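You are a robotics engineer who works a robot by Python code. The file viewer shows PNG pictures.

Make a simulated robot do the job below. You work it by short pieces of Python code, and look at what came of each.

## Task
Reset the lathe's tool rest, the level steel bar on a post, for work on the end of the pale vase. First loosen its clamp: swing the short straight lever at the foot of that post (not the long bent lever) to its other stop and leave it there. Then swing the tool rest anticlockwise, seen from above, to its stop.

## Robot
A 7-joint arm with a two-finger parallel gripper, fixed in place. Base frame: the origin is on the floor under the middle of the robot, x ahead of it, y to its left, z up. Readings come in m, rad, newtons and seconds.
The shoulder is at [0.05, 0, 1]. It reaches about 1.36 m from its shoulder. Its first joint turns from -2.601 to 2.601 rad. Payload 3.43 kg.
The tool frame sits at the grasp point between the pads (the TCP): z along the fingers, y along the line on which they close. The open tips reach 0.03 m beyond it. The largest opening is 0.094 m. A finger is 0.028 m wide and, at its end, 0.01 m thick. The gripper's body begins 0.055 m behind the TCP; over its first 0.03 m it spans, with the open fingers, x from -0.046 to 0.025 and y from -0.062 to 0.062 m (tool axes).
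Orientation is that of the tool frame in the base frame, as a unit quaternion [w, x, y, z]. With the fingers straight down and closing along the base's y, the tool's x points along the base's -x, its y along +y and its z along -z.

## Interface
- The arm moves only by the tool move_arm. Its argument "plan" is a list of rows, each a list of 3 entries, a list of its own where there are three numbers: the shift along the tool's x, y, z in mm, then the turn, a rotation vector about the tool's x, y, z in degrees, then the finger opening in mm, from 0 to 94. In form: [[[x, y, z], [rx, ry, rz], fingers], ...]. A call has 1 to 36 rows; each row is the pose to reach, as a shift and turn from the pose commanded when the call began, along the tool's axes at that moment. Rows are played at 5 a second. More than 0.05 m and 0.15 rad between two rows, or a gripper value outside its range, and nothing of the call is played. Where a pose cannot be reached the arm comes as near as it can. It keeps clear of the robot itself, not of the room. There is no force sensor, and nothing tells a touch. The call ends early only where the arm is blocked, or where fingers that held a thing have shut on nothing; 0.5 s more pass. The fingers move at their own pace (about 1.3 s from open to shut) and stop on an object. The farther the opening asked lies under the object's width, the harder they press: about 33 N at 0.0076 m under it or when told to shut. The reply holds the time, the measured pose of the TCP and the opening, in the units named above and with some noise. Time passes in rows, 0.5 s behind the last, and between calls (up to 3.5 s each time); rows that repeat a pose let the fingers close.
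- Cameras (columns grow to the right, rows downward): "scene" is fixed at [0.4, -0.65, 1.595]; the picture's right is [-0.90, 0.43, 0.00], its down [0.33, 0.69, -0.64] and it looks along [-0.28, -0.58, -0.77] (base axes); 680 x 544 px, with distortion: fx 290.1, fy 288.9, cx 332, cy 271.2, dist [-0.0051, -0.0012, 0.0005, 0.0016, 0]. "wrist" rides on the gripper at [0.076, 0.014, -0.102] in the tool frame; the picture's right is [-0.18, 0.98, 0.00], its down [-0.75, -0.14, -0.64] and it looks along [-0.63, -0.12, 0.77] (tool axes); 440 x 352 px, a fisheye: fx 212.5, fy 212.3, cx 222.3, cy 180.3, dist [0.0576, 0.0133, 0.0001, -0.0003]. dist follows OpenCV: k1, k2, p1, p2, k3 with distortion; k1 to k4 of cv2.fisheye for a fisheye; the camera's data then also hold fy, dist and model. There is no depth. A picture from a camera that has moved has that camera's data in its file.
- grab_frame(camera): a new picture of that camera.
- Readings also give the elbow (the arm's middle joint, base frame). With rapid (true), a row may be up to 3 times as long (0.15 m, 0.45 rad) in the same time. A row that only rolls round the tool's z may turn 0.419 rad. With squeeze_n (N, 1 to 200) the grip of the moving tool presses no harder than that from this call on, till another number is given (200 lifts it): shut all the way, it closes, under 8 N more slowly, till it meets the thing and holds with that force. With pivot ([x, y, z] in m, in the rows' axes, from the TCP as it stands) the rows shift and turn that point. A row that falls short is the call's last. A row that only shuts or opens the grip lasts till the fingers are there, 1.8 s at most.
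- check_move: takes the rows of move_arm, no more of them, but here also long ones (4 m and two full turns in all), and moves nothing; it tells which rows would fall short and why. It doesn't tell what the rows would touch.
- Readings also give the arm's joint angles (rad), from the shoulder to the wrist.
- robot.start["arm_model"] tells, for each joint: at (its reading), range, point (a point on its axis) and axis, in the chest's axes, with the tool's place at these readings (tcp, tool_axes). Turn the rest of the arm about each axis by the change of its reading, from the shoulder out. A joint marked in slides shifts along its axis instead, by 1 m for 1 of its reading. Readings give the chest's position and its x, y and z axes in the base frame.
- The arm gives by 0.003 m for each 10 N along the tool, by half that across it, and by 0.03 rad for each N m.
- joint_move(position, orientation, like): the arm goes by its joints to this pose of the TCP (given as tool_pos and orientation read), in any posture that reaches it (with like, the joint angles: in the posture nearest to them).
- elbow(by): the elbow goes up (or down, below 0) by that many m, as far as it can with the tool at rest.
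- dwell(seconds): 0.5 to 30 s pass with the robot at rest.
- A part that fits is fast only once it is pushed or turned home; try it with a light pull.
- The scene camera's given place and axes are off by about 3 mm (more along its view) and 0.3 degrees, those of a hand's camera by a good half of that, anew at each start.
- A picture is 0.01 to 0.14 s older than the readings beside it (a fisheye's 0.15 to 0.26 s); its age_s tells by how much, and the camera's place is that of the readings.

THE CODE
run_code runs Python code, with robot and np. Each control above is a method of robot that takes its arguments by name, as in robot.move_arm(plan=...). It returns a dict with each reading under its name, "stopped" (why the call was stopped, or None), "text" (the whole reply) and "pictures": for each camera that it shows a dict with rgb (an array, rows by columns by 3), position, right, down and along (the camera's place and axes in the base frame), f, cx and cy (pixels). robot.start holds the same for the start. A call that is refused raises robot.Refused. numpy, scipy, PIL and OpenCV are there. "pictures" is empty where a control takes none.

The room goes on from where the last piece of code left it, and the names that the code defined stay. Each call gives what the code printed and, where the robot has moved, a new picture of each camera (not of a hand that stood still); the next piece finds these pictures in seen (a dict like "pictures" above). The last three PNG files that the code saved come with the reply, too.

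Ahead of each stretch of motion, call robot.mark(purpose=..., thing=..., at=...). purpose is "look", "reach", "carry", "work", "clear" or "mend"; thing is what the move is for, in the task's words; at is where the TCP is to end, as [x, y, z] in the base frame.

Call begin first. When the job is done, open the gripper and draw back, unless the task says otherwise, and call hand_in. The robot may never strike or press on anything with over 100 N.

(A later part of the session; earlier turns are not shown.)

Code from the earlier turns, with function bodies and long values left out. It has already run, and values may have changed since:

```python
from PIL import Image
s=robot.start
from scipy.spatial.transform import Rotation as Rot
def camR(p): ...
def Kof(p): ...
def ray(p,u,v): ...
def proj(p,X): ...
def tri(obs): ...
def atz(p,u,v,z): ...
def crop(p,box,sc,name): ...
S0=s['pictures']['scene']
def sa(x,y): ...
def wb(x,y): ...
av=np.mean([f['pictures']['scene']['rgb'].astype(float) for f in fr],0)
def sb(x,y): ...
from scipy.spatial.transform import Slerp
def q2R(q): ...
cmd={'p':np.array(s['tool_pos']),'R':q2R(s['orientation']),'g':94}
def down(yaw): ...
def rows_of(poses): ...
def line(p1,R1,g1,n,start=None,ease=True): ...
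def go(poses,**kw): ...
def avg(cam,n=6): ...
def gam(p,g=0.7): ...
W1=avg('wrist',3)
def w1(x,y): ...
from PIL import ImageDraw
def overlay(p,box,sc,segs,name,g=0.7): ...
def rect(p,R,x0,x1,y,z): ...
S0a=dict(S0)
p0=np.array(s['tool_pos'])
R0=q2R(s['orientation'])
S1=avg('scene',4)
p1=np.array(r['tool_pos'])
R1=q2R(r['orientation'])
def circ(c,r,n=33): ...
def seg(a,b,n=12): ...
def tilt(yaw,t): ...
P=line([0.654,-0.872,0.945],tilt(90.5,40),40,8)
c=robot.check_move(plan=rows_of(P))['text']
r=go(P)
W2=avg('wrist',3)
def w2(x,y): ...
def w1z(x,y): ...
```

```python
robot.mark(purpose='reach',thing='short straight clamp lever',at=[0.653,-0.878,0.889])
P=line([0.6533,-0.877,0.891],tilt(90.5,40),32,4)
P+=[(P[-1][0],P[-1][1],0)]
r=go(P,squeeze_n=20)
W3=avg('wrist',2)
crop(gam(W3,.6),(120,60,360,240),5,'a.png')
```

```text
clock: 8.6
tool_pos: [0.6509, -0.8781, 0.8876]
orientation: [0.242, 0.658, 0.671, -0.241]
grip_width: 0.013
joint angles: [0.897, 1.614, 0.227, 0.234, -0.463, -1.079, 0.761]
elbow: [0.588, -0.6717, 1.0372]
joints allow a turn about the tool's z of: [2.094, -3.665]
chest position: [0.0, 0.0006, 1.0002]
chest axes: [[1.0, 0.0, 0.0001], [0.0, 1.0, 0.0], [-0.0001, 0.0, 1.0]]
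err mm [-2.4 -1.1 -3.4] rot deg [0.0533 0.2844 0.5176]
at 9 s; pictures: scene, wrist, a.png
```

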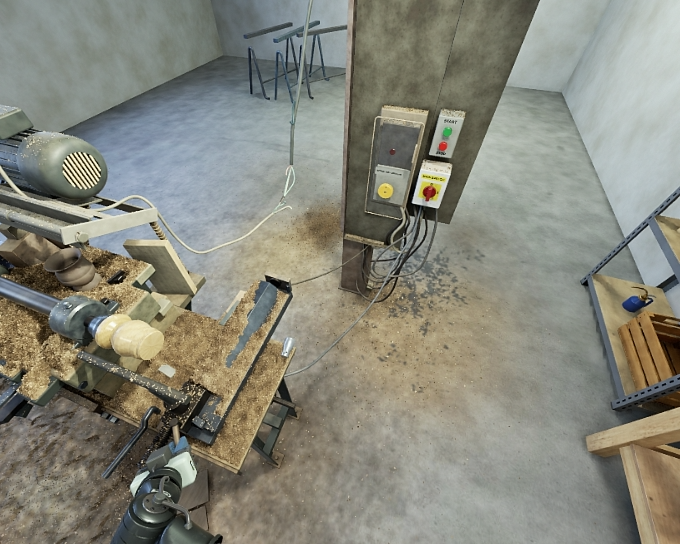

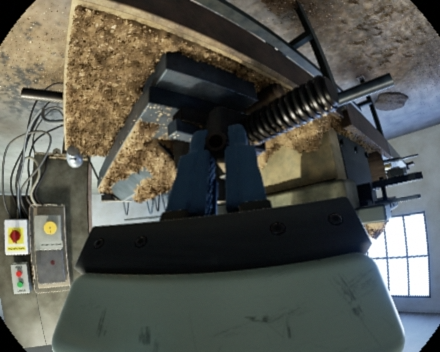

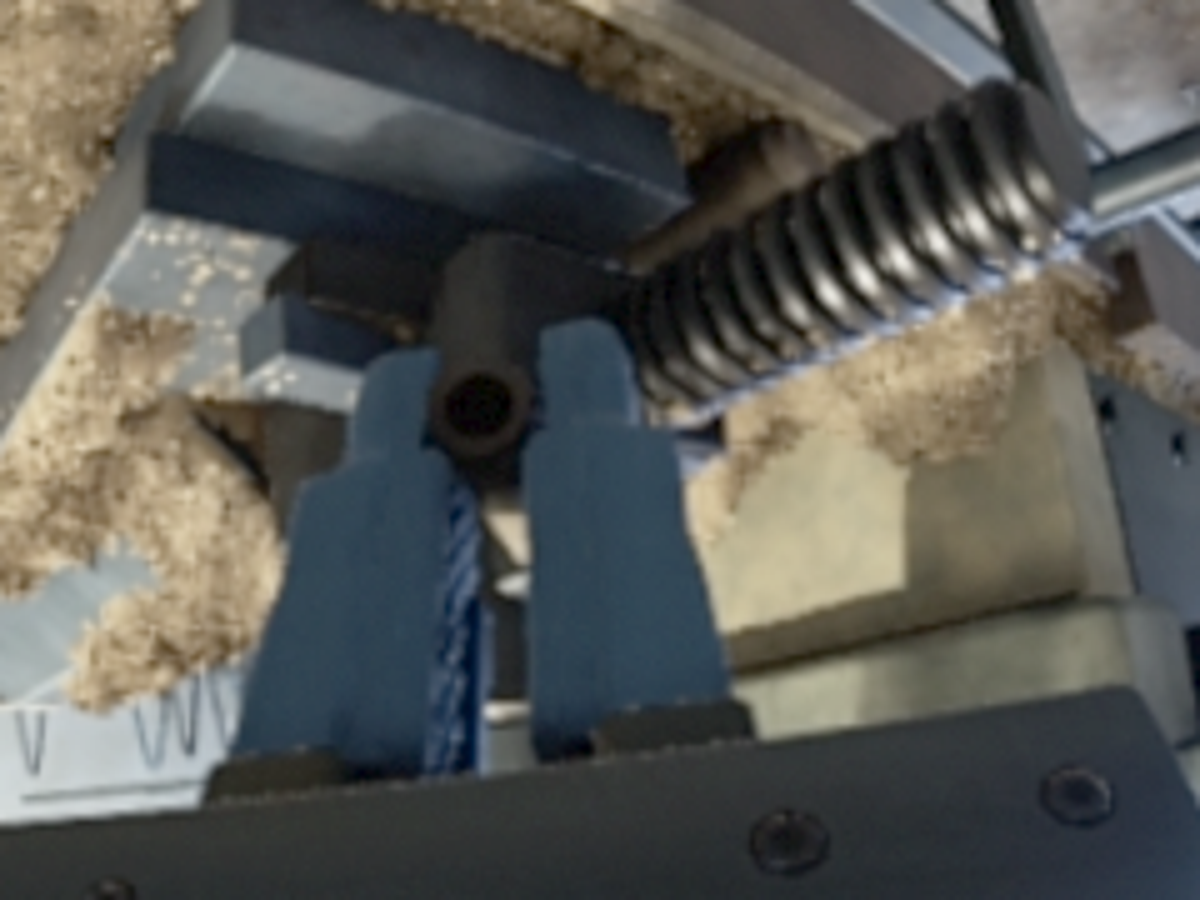

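```python
hub=np.array([0.6528,-0.9440,0.891])
L0=(np.array([0.6520,-0.877,0.891]),tilt(90.8,40))
def about(c,pose,a,g):
    Q=Rot.from_euler('z',a,degrees=True);return (c+Q.apply(pose[0]-c),Q*pose[1],g)
P=[about(hub,L0,a,0) for a in (2.5,5,7)]
robot.mark(purpose='work',thing='short straight clamp lever',at=list(map(float,P[-1][0])))
r=go(P)
W4=avg('wrist',2)
crop(gam(W4,.6),(120,60,360,240),5,'a.png')
```

```text
clock: 9.5
tool_pos: [0.6429, -0.8795, 0.8878]
orientation: [0.26, 0.618, 0.707, -0.227]
grip_width: 0.0128
joint angles: [0.916, 1.613, 0.22, 0.227, -0.387, -1.014, 0.625]
elbow: [0.5648, -0.6689, 1.0376]
joints allow a turn about the tool's z of: [2.269, -3.491]
chest position: [0.0002, 0.0006, 1.0002]
chest axes: [[1.0, 0.0, -0.0001], [0.0, 1.0, 0.0], [0.0001, 0.0, 1.0]]
err mm [-0.9407 -1.9031 -3.2   ] rot deg [-0.3567 -0.0706 -0.1065]
at 10 s; pictures: scene, wrist, a.png
```

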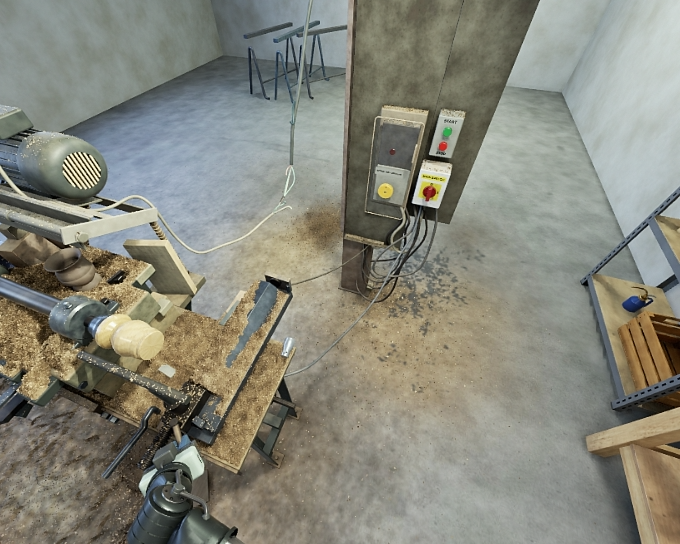

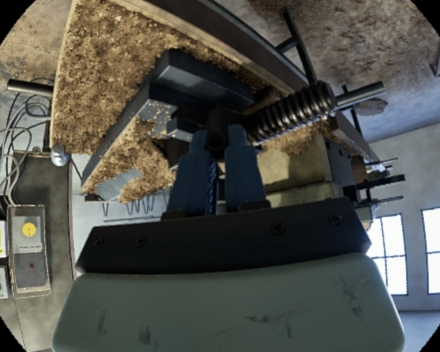

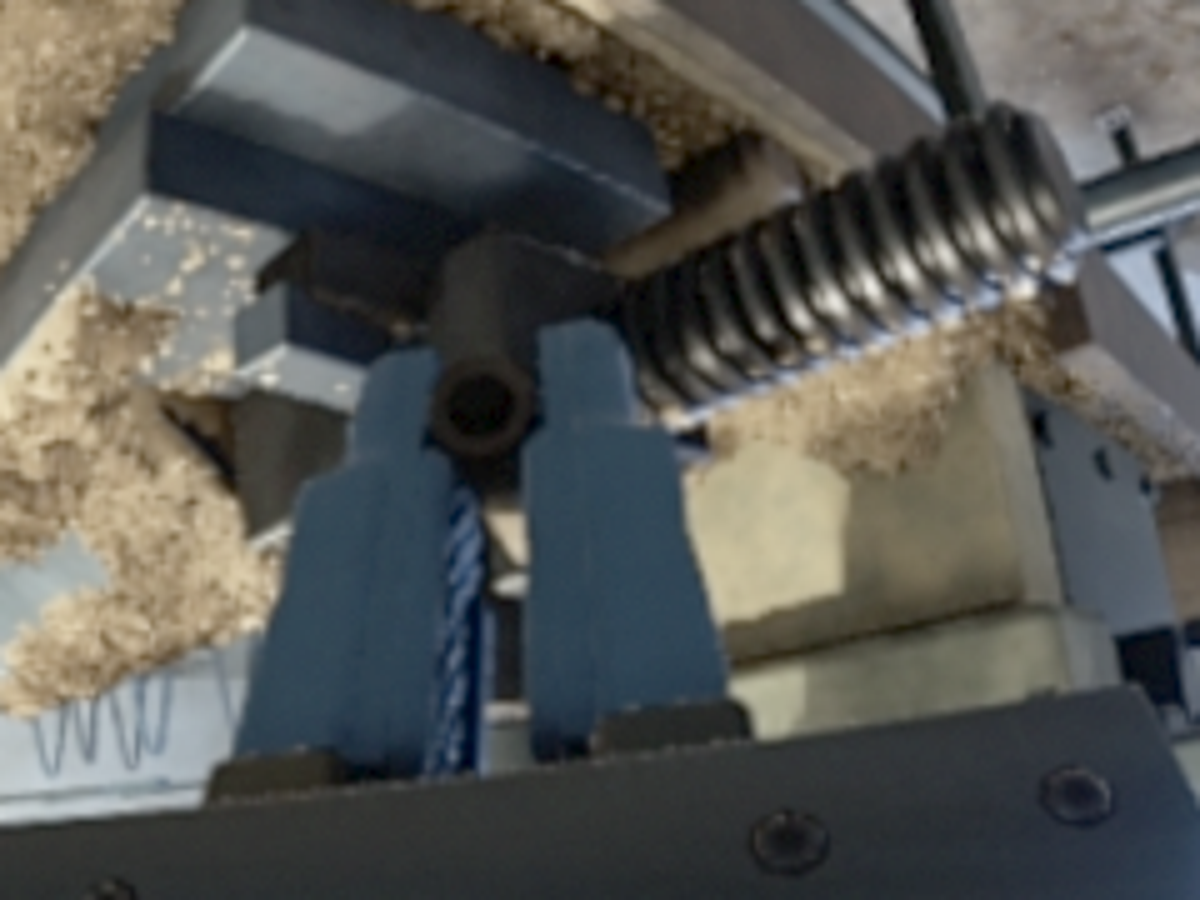

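```python
import io,contextlib
def quiet(P,**kw):
    with contextlib.redirect_stdout(io.StringIO()): return go(P,**kw)
bias=np.array([-0.0008,-0.0015,0])
def lag(r,c):
    d=cmd['p']-c;d[2]=0;d/=np.linalg.norm(d);t=np.cross([0,0,1],d)
    e=np.array(r['tool_pos'])-cmd['p']-bias
    return -e@t*1000,e@d*1000,e[2]*1000,np.degrees((q2R(r['orientation'])*cmd['R'].inv()).as_rotvec())
print(robot.check_move(plan=rows_of([about(hub,L0,a,0) for a in range(12,110,6)]))['text'])
robot.mark(purpose='work',thing='short straight clamp lever',at=list(map(float,about(hub,L0,70,0)[0])))
a=7
for b in (31,38,45,52,59,66):
    n=max(2,int(np.ceil((b-a)/5)))
    r=quiet([about(hub,L0,x,0) for x in np.linspace(a,b,n+1)[1:]]);a=b
    l=lag(r,hub);print(a,r['stopped'],r['tool_pos'],r['grip_width'],np.round(l[:3],1),l[3])
    if r['stopped'] or l[0]>2.0 or abs(r['grip_width']-0.013)>0.002: break
W4=avg('wrist',2)
crop(gam(W4,.6),(120,60,360,240),5,'a.png')
```

```text
every row is in reach
31 None [0.6182, -0.8883, 0.8879] 0.0128 [ 1.3 -0.6 -3.1] [-0.151   0.0169 -0.204 ]
38 None [0.6116, -0.8925, 0.8893] 0.0128 [ 1.6 -0.4 -1.7] [-0.196  -0.0352 -0.3277]
45 None [0.6047, -0.8992, 0.8883] 0.0128 [ 0.1 -0.8 -2.7] [-0.1278 -0.0622  0.1718]
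52 None [0.5992, -0.9051, 0.8873] 0.0128 [ 0.1 -0.5 -3.7] [-0.1601 -0.2946  0.1939]
59 None [0.5954, -0.9127, 0.8878] 0.0128 [-0.3 -1.6 -3.2] [-0.0065 -0.2079  0.2394]
66 None [0.5944, -0.9149, 0.888] 0.015 [ 5.3 -2.  -3. ] [ 0.0591 -0.4782 -1.198 ]
at 15 s; pictures: scene, wrist, a.png
```

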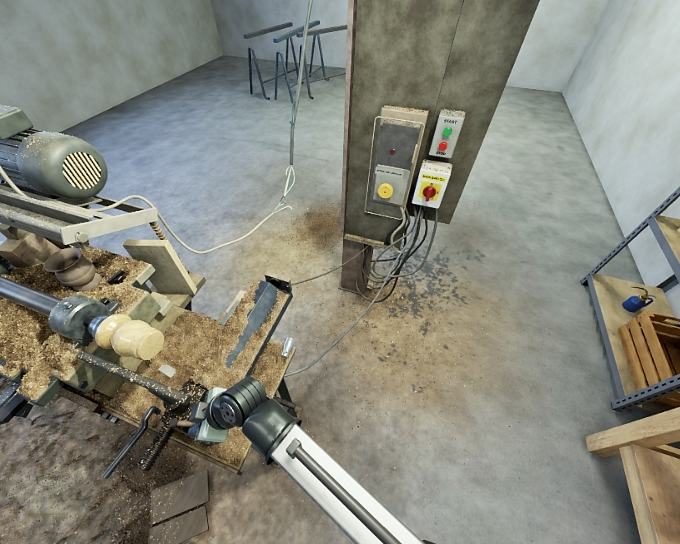

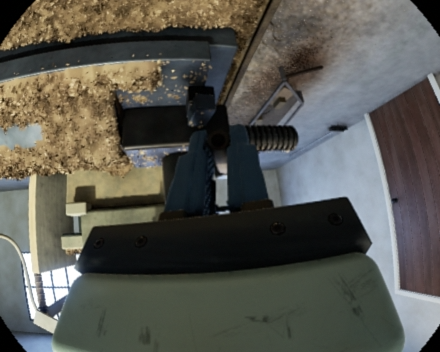

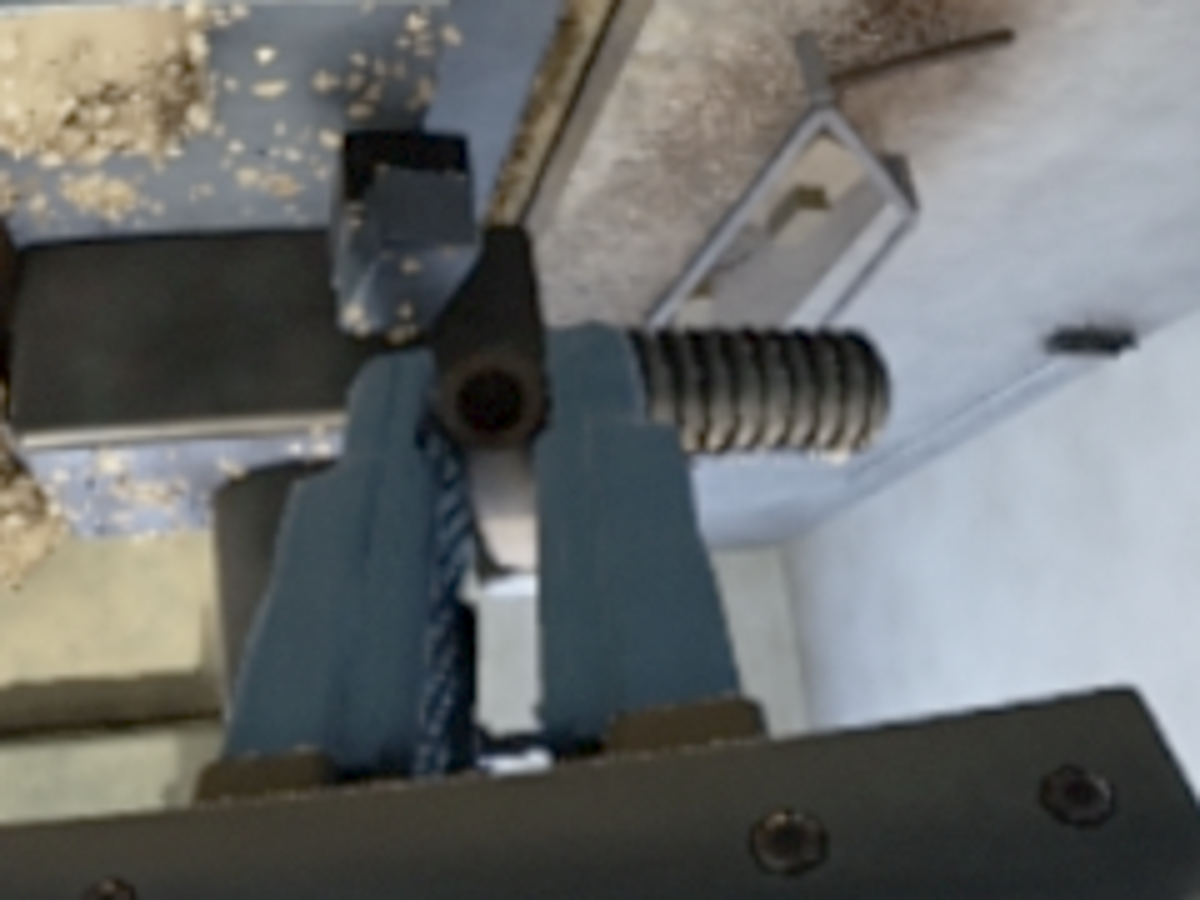

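```python
from scipy.interpolate import CubicSpline
post=np.array([0.642,-0.982,0.995])
def dirv(a): return np.array([np.cos(np.radians(a)),np.sin(np.radians(a)),0])
def boxes(g):
    h=g/2000
    return [((-.014,h,-.055),(.014,h+.018,.03)),((-.014,-h-.018,-.055),(.014,-h,.03)),((-.046,-.062,-.13),(.03,.062,-.055)),((.03,-.01,-.125),(.095,.035,-.08)),((-.06,-.06,-.26),(.06,.06,-.13))]
def clear(pose,pts,rad):
    q=pose[1].inv().apply(pts-pose[0])
    return min(np.linalg.norm(np.maximum(np.maximum(np.array(a)-q,q-np.array(b)),0),axis=1).min() for a,b in boxes(pose[2]))-rad
def barpts(a): return seg(post+0.082*dirv(135+a),post-0.2*dirv(135+a),60)
levpts=seg([.652,-.945,.872],np.array([.652,-.945,.872])+0.076*dirv(151),20)
RB=down(135.2)*Rot.from_euler('x',25,degrees=True)
rel=about(hub,L0,60,34)
zt=rel[1].apply([0,0,1])
pre=post+0.052*dirv(135)-0.075*RB.apply([0,0,1])
wp=np.array([rel[0],rel[0]-0.055*zt,[0.548,-0.872,1.0],[0.578,-0.882,1.062],pre])
u=np.r_[0,np.cumsum(np.linalg.norm(np.diff(wp,axis=0),axis=1))];u/=u[-1]
cs=CubicSpline(u,wp,bc_type='natural');sl=Slerp([0,1],Rot.concatenate([rel[1],RB]))
n=12;P2=[]
for i in range(1,n+1):
    t=i/n;t=min(1,0.5*t+0.5*(3*t*t-2*t**3));k=np.clip((t-0.15)/0.85,0,1)
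    P2.append((cs(t),sl(k),34+16*k))
for p in P2: print(p[0],round(clear(p,barpts(0),.011),3),round(clear(p,levpts,.007),3))
print(robot.check_move(plan=rows_of([rel]+P2))['text'])
B0=(post+0.052*dirv(135)-0.008*RB.apply([0,0,1]),RB)
print(robot.check_move(plan=rows_of([rel]+P2+[about(post,B0,a,0) for a in range(0,140,8)]))['text'])
```

```text
[ 0.5863 -0.9072  0.901 ] 0.008 0.009
[ 0.5758 -0.9017  0.9145] 0.009 0.013
[ 0.5645 -0.8946  0.9315] 0.019 0.03
[ 0.5544 -0.8859  0.9521] 0.036 0.053
[ 0.5482 -0.8772  0.9762] 0.033 0.078
[ 0.5484 -0.8716  1.0035] 0.026 0.104
[ 0.5562 -0.8714  1.0318] 0.026 0.128
[ 0.5696 -0.877   1.0544] 0.035 0.145
[ 0.5858 -0.8875  1.0659] 0.041 0.152
[ 0.6021 -0.9005  1.0677] 0.042 0.151
[ 0.6165 -0.913   1.0656] 0.041 0.146
[ 0.6276 -0.9227  1.063 ] 0.04 0.141
every row is in reach
every row is in reach
at 15 s; pictures: scene, wrist
```

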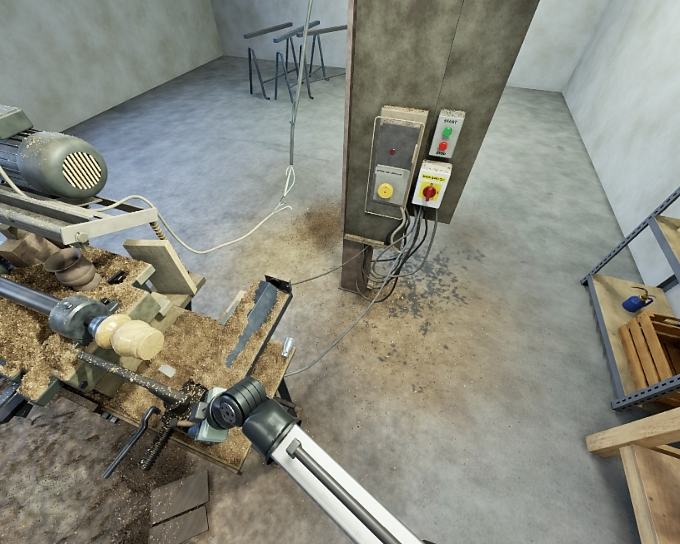

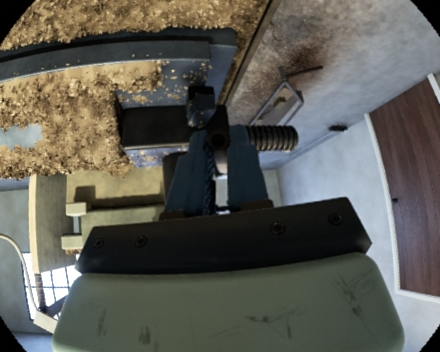

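```python
robot.mark(purpose='clear',thing='short straight clamp lever',at=list(map(float,rel[0])))
r=quiet([about(hub,L0,61.5,0),about(hub,L0,61.5,34)]);print(r['tool_pos'],r['grip_width'],r['stopped'])
assert r['grip_width']>0.028
robot.mark(purpose='reach',thing='tool rest',at=list(map(float,B0[0])))
r=go(P2)
W5=avg('wrist',3);S5=avg('scene',3)
crop(gam(W5,.6),(120,30,340,230),5,'a.png')
overlay(W5,(120,30,340,230),5,[(barpts(0),'red'),(levpts,'lime'),(seg([.642,-.982,.85],post),'yellow')],'b.png')
```

```text
[0.5928, -0.9139, 0.8898] 0.0338 None
clock: 19.5
tool_pos: [0.6271, -0.924, 1.0595]
orientation: [-0.084, 0.373, 0.902, -0.2]
grip_width: 0.051
joint angles: [0.935, 1.792, 0.298, 0.304, -0.436, -1.71, -0.232]
elbow: [0.6313, -0.785, 1.2203]
joints allow a turn about the tool's z of: [3.142, -2.618]
chest position: [0.0001, 0.0006, 1.0002]
chest axes: [[1.0, 0.0, 0.0], [0.0, 1.0, 0.0], [0.0, 0.0, 1.0]]
err mm [-0.4648 -1.2604 -3.4731] rot deg [ 0.0525  0.1366 -0.1624]
at 20 s; pictures: scene, wrist, a.png, b.png
```

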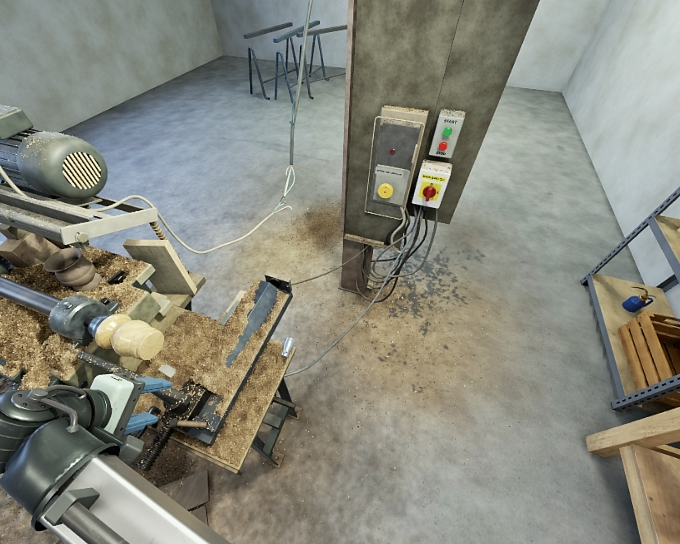

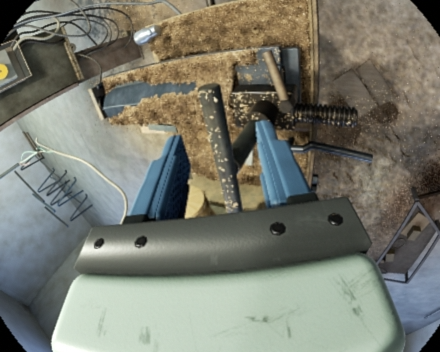

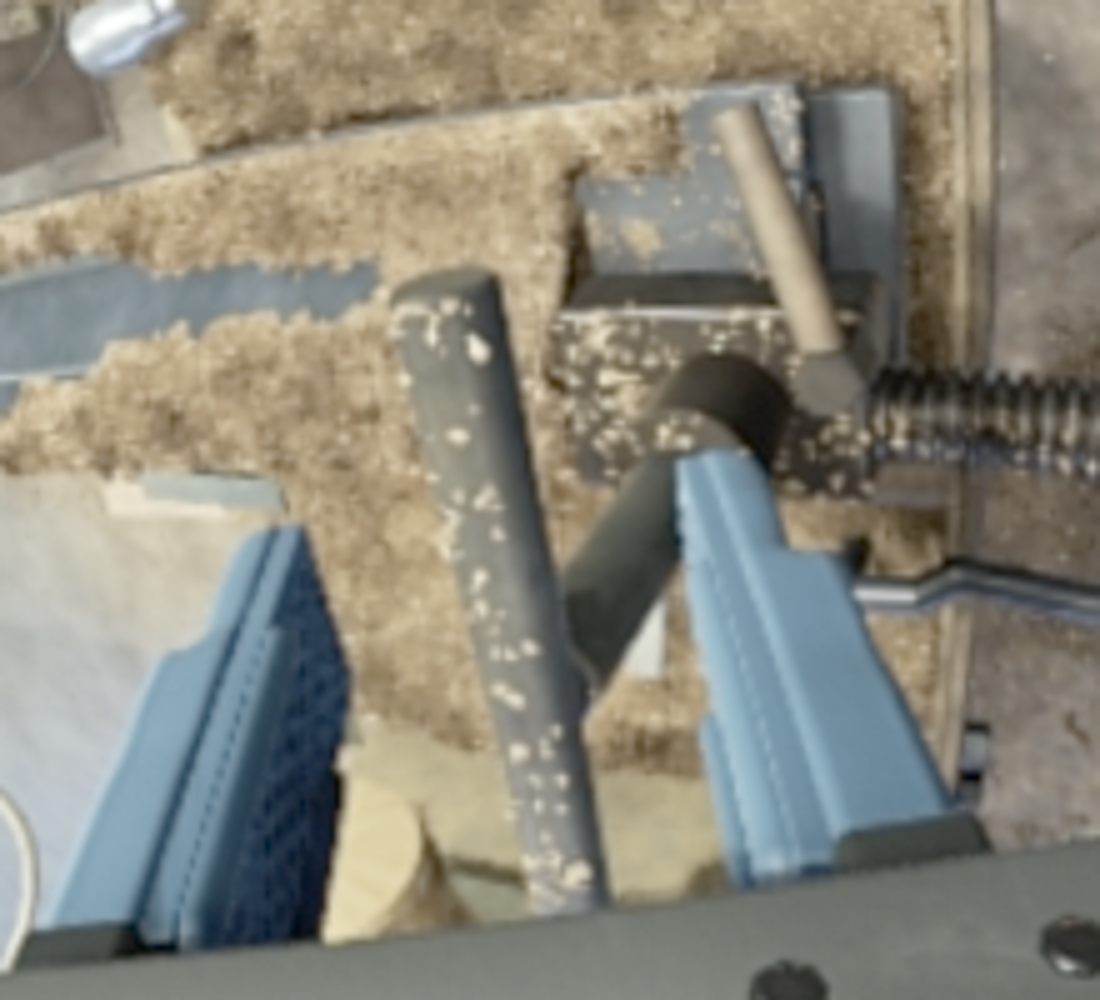

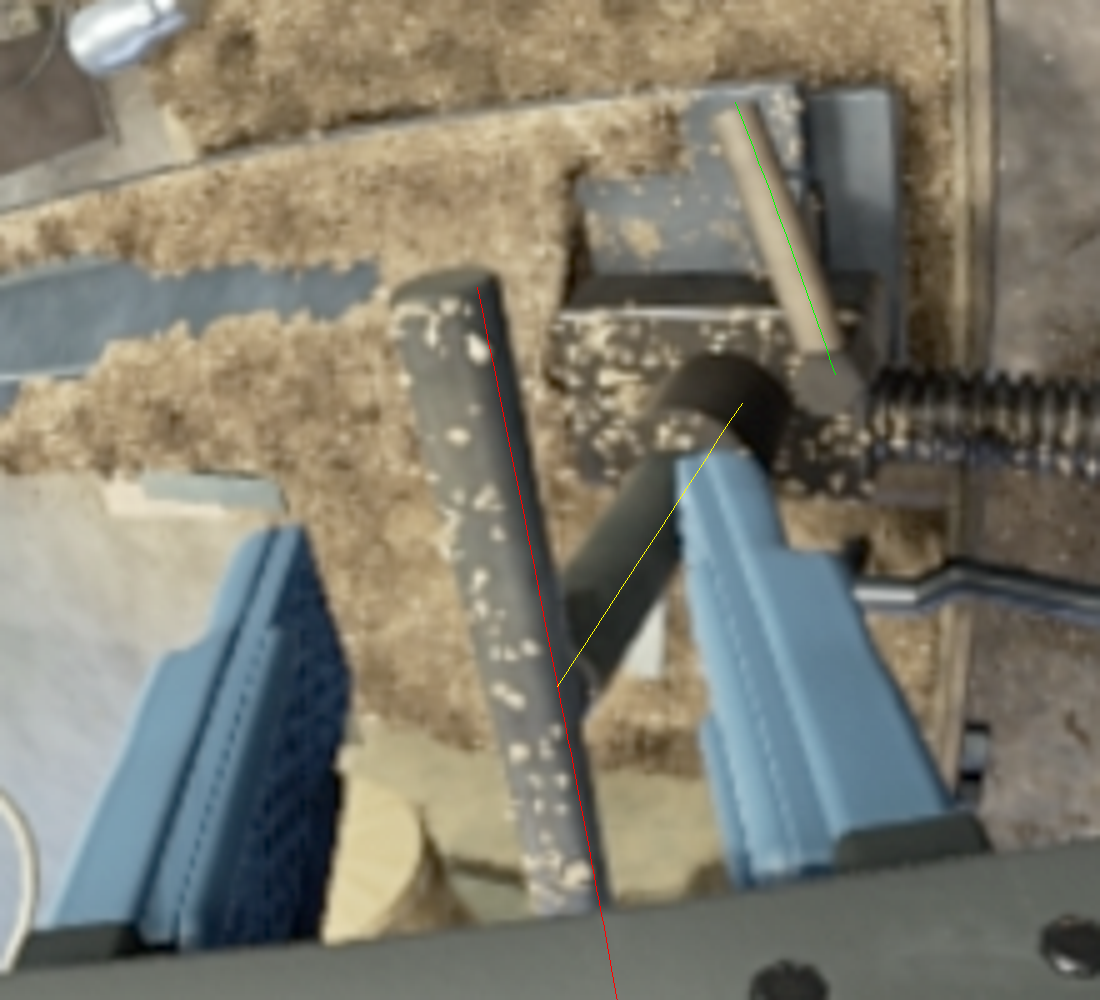

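```python
from scipy.optimize import least_squares
def w5(x,y): return (W5,120+x/5-.5,30+y/5-.5)
barE=[(w5(392,310),1),(w5(500,290),-1),(w5(453,560),1),(w5(548,550),-1),(w5(528,900),1),(w5(605,890),-1),
      (w1z(200,868),1),(w1z(350,940),1),(w1z(650,1115),1),(w1z(170,995),-1),(w1z(350,1090),-1),(w1z(540,1195),-1),
      (sb(250,142),1),(sb(500,252),1),(sb(150,190),-1),(sa(300,420),1),(sa(280,458),-1)]
postE=[w1z(424,800),w1z(535,800),w1z(422,950),w1z(545,950),w2(458,530),w2(556,520),w2(480,750),w2(583,750),w5(600,525),w5(640,630)]
def ld(o,P,u):
    c,d=ray(*o);n=np.cross(d,u);return abs((P-c)@n)/np.linalg.norm(n)
f=least_squares(lambda x:[ld(o,np.array([.642,-.982,x[1]])+x[0]*dirv(45),dirv(x[3]))-x[2] for o,_ in barE],[-0.004,0.997,.01,135])
print(f.x,f.fun*1000)
g=least_squares(lambda x:[ld(o,np.array([x[0],x[1],.9]),np.array([0,0,1.]))-x[2] for o in postE],[.642,-.982,.012])
print(g.x,g.fun*1000)
print('bar end',tri([sb(625,350),w5(445,287)]))
print('hub',tri([sb(487,570),w1z(492,515),w2(516,326),w5(822,385)]))
print('vase end', tri([sa(605,375),w5(335,880)]))
```

```text
[ -0.0026   0.999    0.0088 134.7472] [ 1.4384 -1.4877  1.3636 -1.6674  3.2003 -2.5143  2.8463  3.705   1.1018
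 -1.9663 -1.0603  0.8763 -0.7939 -1.2319 -2.0962 -1.9242  0.2105]
[ 0.6411 -0.9905  0.0112] [-1.9198  1.5377 -1.7881  1.1616  1.8729 -1.1965  2.3594 -1.6365 -0.5383
  0.1475]
bar end (array([ 0.5815, -0.9241,  1.0033]), [np.float64(0.001244049866889157), np.float64(0.0012440498668890613)])
hub (array([ 0.6525, -0.946 ,  0.879 ]), [np.float64(0.00261277662443221), np.float64(0.002008690300579961), np.float64(0.001714286475932947), np.float64(0.0021392319251961997)])
vase end (array([ 0.6379, -1.0778,  1.0074]), [np.float64(0.0005569135285384127), np.float64(0.0005569135285383527)])
at 20 s; pictures: none, as the robot has not moved
```

```python
pts=[[sb(487,570),w1z(492,515),w2(516,326),w5(822,385)],[sb(545,918),w1z(422,135),w2(433,63)],
     [sb(805,255),w1z(235,712),w2(278,355),w5(557,314)],[w1(970,260),(W2,369,43),sa(375,1030),(W5,372,159)],
     [sa(685,505),wb(627,632),w1(770,520)],[sa(1045,1000),wb(860,520),w1(525,135)],[sb(625,350),w5(445,287)],[sa(992,487),wb(668,562),w5(378,275)]]
def cray(o,x):
    c,d=ray(*o);R=camR(o[0]);k=x[:6] if o[0]['model']=='fisheye' else x[6:12]
    return c+R@k[:3],R@Rot.from_rotvec(k[3:]).apply(R.T@d)
def res(x):
    out=list(x[:3]/.0017)+list(x[3:6]/.003)+list(x[6:9]/.003)+list(x[9:12]/.005)
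    for i,ob in enumerate(pts):
        X=x[19+3*i:22+3*i]
        for o in ob:
            c,d=cray(o,x);out+=list(np.cross(X-c,d)/(0.0004+0.003*np.linalg.norm(X-c)))
    def l(o,P,u,rad):
        c,d=cray(o,x);n=np.cross(d,u);return (abs((P-c)@n)/np.linalg.norm(n)-rad)/(0.0004+0.003*np.linalg.norm(P-c))
    out+=[l(o,np.array([.642,-.982,x[13]])+x[12]*dirv(45),dirv(x[15]),x[14]) for o,_ in barE]
    out+=[l(o,np.array([x[16],x[17],.93]),np.array([0,0,1.]),x[18]) for o in postE]
    return np.array(out)
x0=np.r_[np.zeros(12),f.x,g.x,np.concatenate([tri(o)[0] for o in pts])]
F=least_squares(res,x0,x_scale=np.r_[np.ones(15)*.001,1,np.ones(len(x0)-16)*.001]);X=F.x
print(X[:12]);print('bar',X[12:16],'post',X[16:19]);print(X[19:].reshape(-1,3));print(np.round(F.fun[-27:],1),F.cost)
```

```text
[ 0.0033  0.0018  0.0016 -0.0016 -0.0024 -0.0035  0.0007 -0.0004 -0.001
 -0.0009  0.0022  0.0022]
bar [ -0.003    0.9977   0.0092 134.1726] post [ 0.6437 -0.9867  0.0109]
[[ 0.6538 -0.9467  0.8811]
 [ 0.6532 -0.8717  0.8741]
 [ 0.5852 -1.0006  0.8516]
 [ 0.8342 -0.9264  0.8065]
 [ 0.6914 -1.1419  0.7718]
 [ 0.5705 -0.8176  0.7462]
 [ 0.5832 -0.9283  0.9953]
 [ 0.5223 -1.0506  0.8274]]
[ 0.1 -0.7 -0.4 -0.4  0.5 -0.4  0.7  1.6 -0.  -0.6 -0.1  1.2 -0.3 -0.3
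 -1.1 -1.2  0.2 -1.7  1.2 -1.7  1.1  1.5 -0.9  1.7 -1.1 -0.5  0.2] 26.905990472957757
at 20 s; pictures: none, as the robot has not moved
```

```python
post=np.array([0.6428,-0.9848,1.001])
RB=down(134.8)*Rot.from_euler('x',25,degrees=True)
B0=(post+0.057*dirv(134.8)-0.008*RB.apply([0,0,1]),RB)
robot.mark(purpose='reach',thing='tool rest',at=list(map(float,B0[0])))
P=line(B0[0],RB,42,4);P+=[(P[-1][0],P[-1][1],0)]
r=go(P,squeeze_n=30)
print(lag(r,post))
W6=avg('wrist',2)
crop(gam(W6,.6),(120,60,360,240),5,'a.png')
```

```text
clock: 21.6
tool_pos: [0.6048, -0.9449, 1.0064]
orientation: [-0.086, 0.375, 0.901, -0.2]
grip_width: 0.0187
joint angles: [0.963, 1.744, 0.295, 0.3, -0.433, -1.658, -0.232]
elbow: [0.6088, -0.8038, 1.1706]
joints allow a turn about the tool's z of: [3.142, -2.793]
chest position: [0.0, 0.0006, 1.0002]
chest axes: [[1.0, 0.0, 0.0001], [0.0, 1.0, 0.0], [-0.0001, 0.0, 1.0]]
err mm [-0.2349 -2.9279 -1.8505] rot deg [ 0.097   0.3068 -0.0578]
(np.float64(-0.5204906774335747), np.float64(-1.4447323323990682), np.float64(-1.8504622962931538), array([ 0.097 ,  0.3068, -0.0578]))
at 22 s; pictures: scene, wrist, a.png
```

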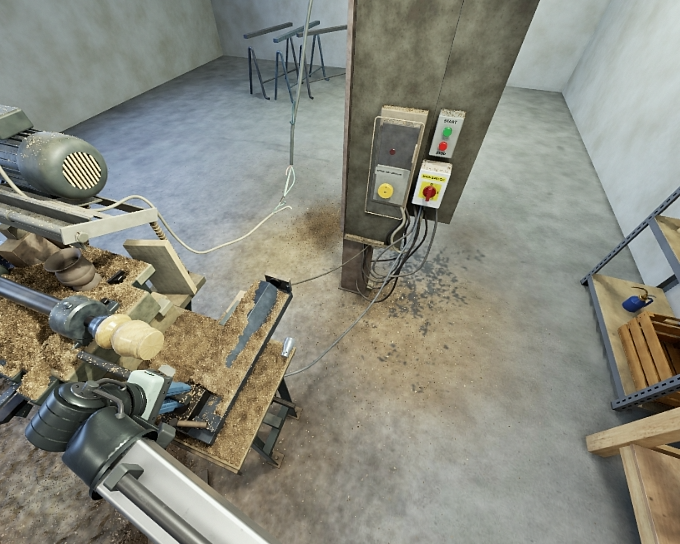

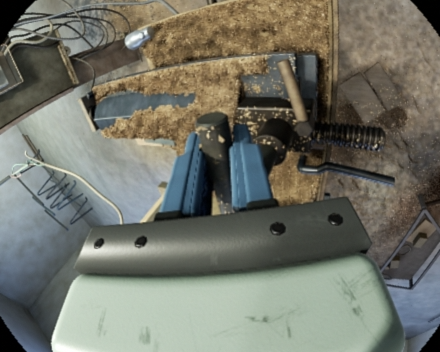

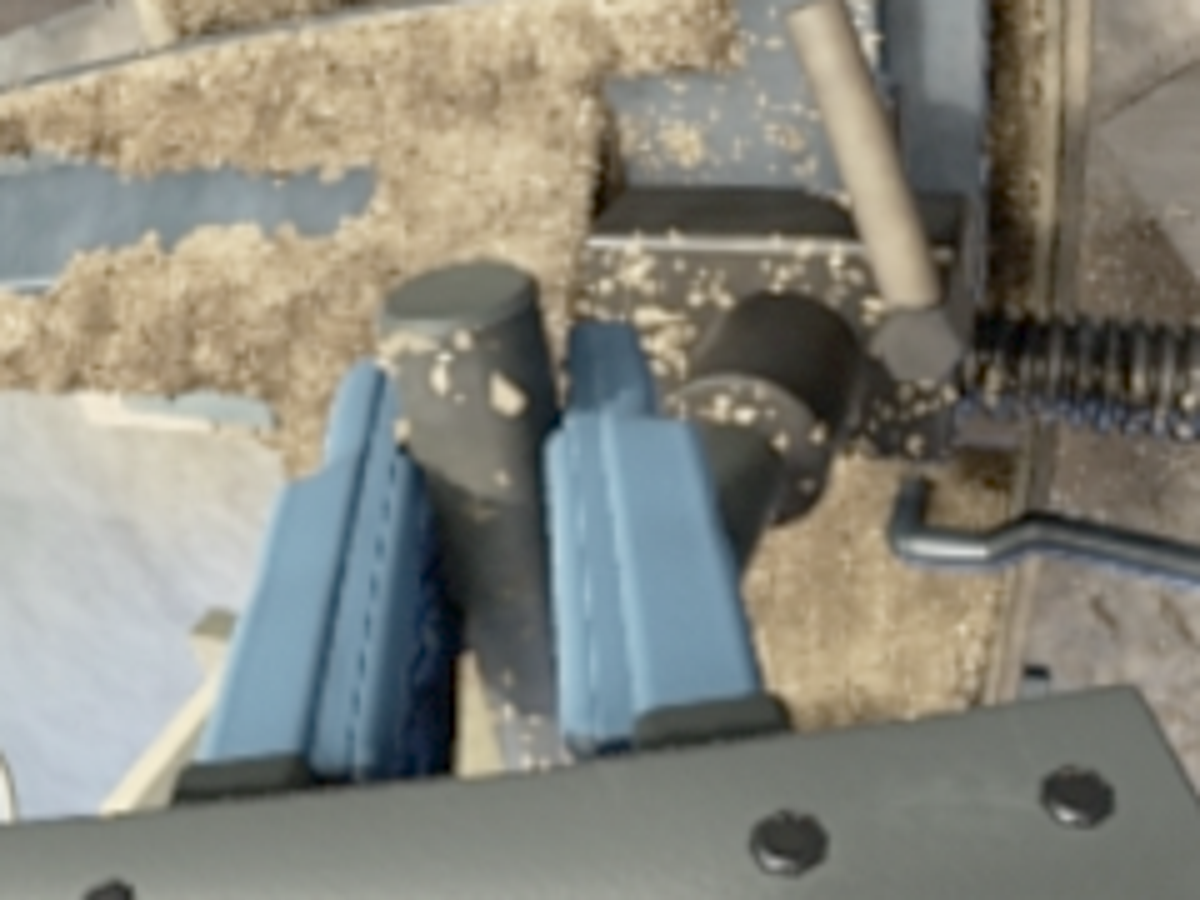

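```python
robot.mark(purpose='work',thing='tool rest',at=list(map(float,about(post,B0,90,0)[0])))
a=0
for b in (7,36,43,50,58,66,74,81,88,95):
    n=max(2,int(np.ceil((b-a)/5)))
    r=quiet([about(post,B0,x,0) for x in np.linspace(a,b,n+1)[1:]]);a=b
    l=lag(r,post);print(a,r['stopped'],r['tool_pos'],r['grip_width'],np.round(l[:3],1),l[3])
    if r['stopped'] or l[0]>2.3 or abs(l[1])>5 or abs(r['grip_width']-0.0187)>0.0015: break
W7=avg('wrist',2)
crop(gam(W7,.6),(120,60,360,240),5,'a.png')
```

```text
7 None [0.6014, -0.9484, 1.0057] 0.0187 [ 1.4 -1.6 -2.6] [ 0.1037  0.3134 -0.7813]
36 None [0.5861, -0.9736, 1.0064] 0.0187 [ 0.2  0.2 -1.9] [-0.2261  0.3844 -0.2766]
43 None [0.5849, -0.9793, 1.0063] 0.0187 [ 1.4  0.4 -2. ] [-0.2895  0.2182 -0.5455]
50 None [0.5851, -0.9882, 1.0061] 0.0187 [-0.5 -0.2 -2.2] [-0.2179  0.2624 -0.398 ]
58 None [0.5842, -0.9877, 1.0062] 0.0215 [ 8.1  0.2 -2.1] [ 0.9195 -0.2399 -2.1481]
at 26 s; pictures: scene, wrist, a.png
```

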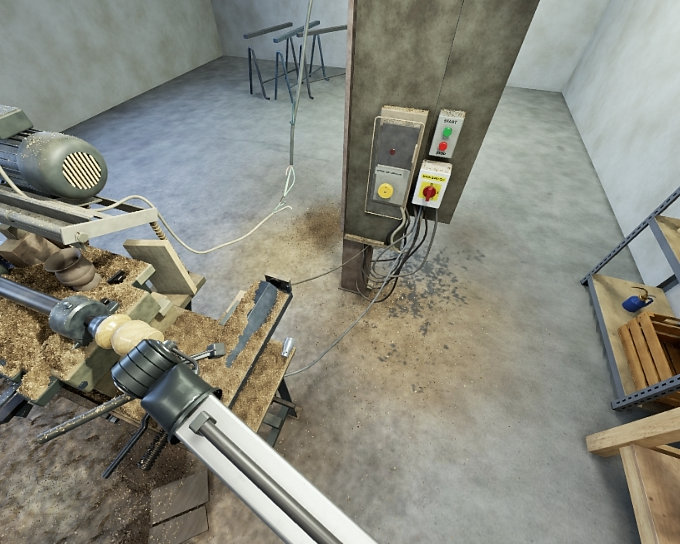

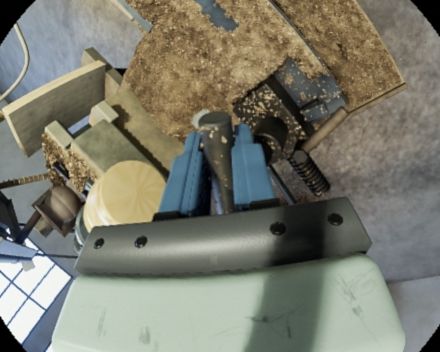

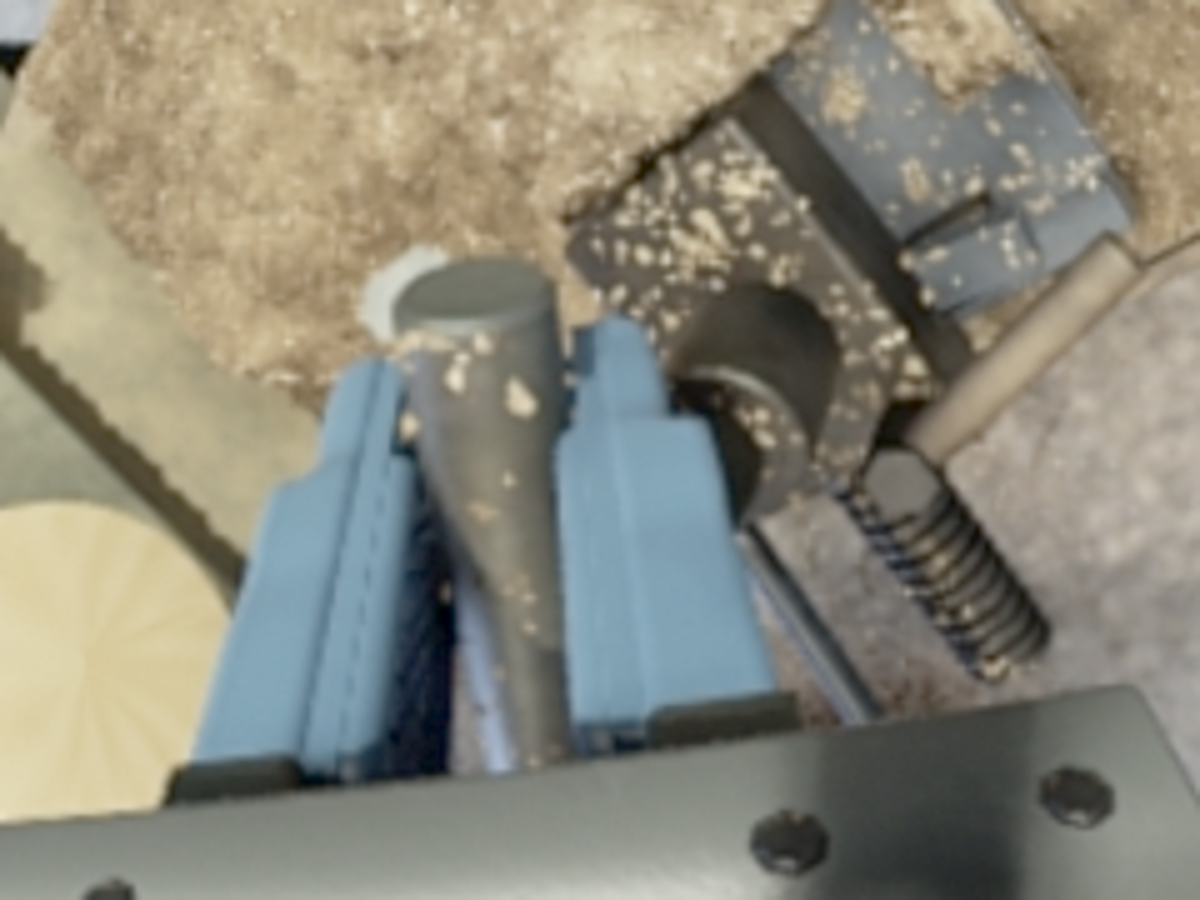

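```python
relb=about(post,B0,51,50)
zt=relb[1].apply([0,0,1]);end=relb[0]-0.13*zt+np.array([-0.09,0.0,0.02])
robot.mark(purpose='clear',thing='tool rest',at=list(map(float,end)))
r=quiet([about(post,B0,51,0),relb]);print(r['tool_pos'],r['grip_width'],r['stopped'])
assert r['grip_width']>0.04
mid=relb[0]-0.12*zt;P=[]
for i in range(1,9):
    t=i/8;t=0.5*t+0.5*(3*t*t-2*t**3)
    P.append(((1-t)**2*relb[0]+2*t*(1-t)*mid+t*t*end,relb[1],50))
print([round(clear(p,barpts(50),.01),3) for p in P])
r=go(P)
S8=avg('scene',4);W8=avg('wrist',3)
overlay(S8,(20,290,280,500),5,[(barpts(50),'red'),(levpts,'lime')],'a.png')
overlay(W8,(100,60,380,260),4,[(barpts(50),'red'),(levpts,'lime')],'b.png')
```

```text
[0.5857, -0.9886, 1.0057] 0.0502 None
[np.float64(0.014), np.float64(0.023), np.float64(0.045), np.float64(0.069), np.float64(0.09), np.float64(0.107), np.float64(0.121), np.float64(0.131)]
clock: 29.5
tool_pos: [0.4885, -0.9333, 1.144]
orientation: [0.01, -0.049, 0.975, -0.218]
grip_width: 0.0502
joint angles: [1.101, 1.901, 0.25, 0.255, -0.155, -1.489, -1.223]
elbow: [0.4376, -0.7659, 1.2957]
joints allow a turn about the tool's z of: [4.189, -1.745]
chest position: [0.0001, 0.0006, 1.0002]
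chest axes: [[1.0, 0.0, 0.0], [0.0, 1.0, 0.0], [0.0, 0.0, 1.0]]
err mm [-1.6981 -0.7625 -2.0705] rot deg [-0.2113  0.0859 -0.0696]
at 29 s; pictures: scene, wrist, a.png, b.png
```

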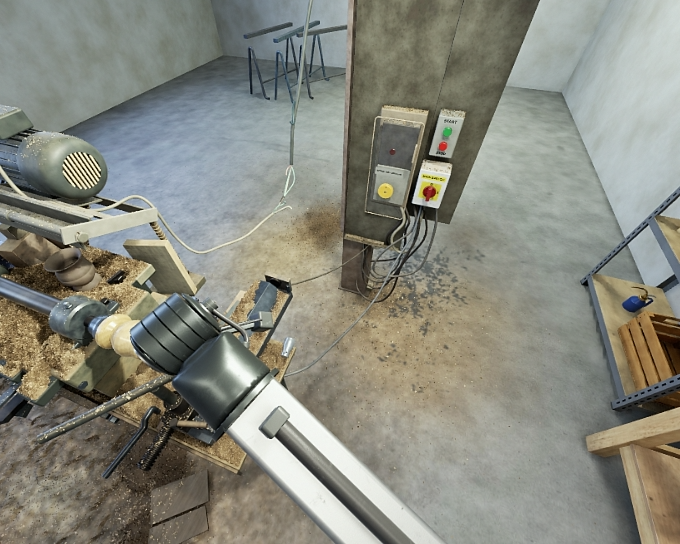

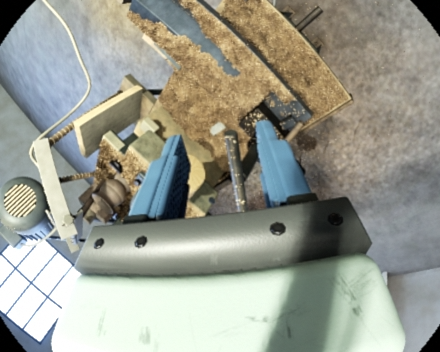

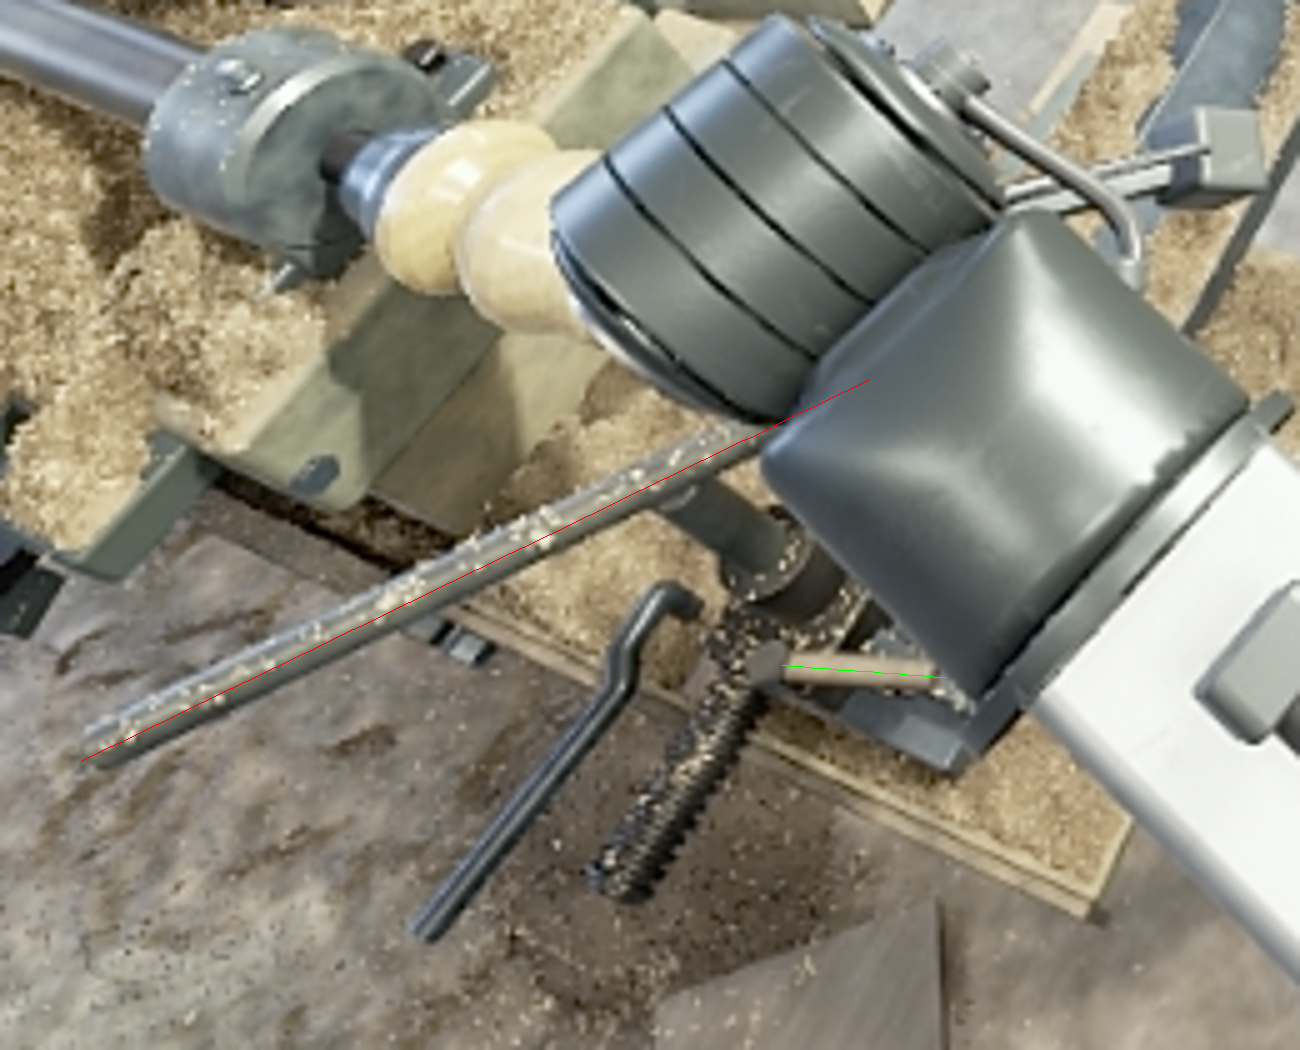

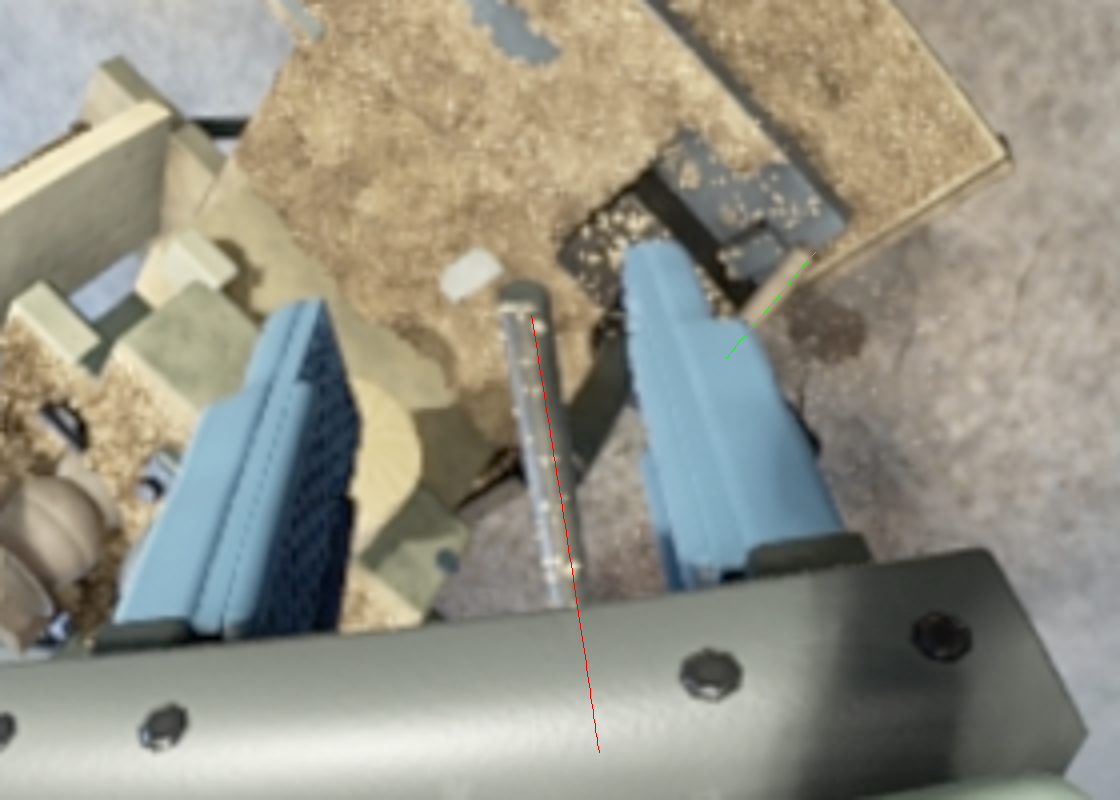

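Request:
hand_in()

```text
Handed in.
```

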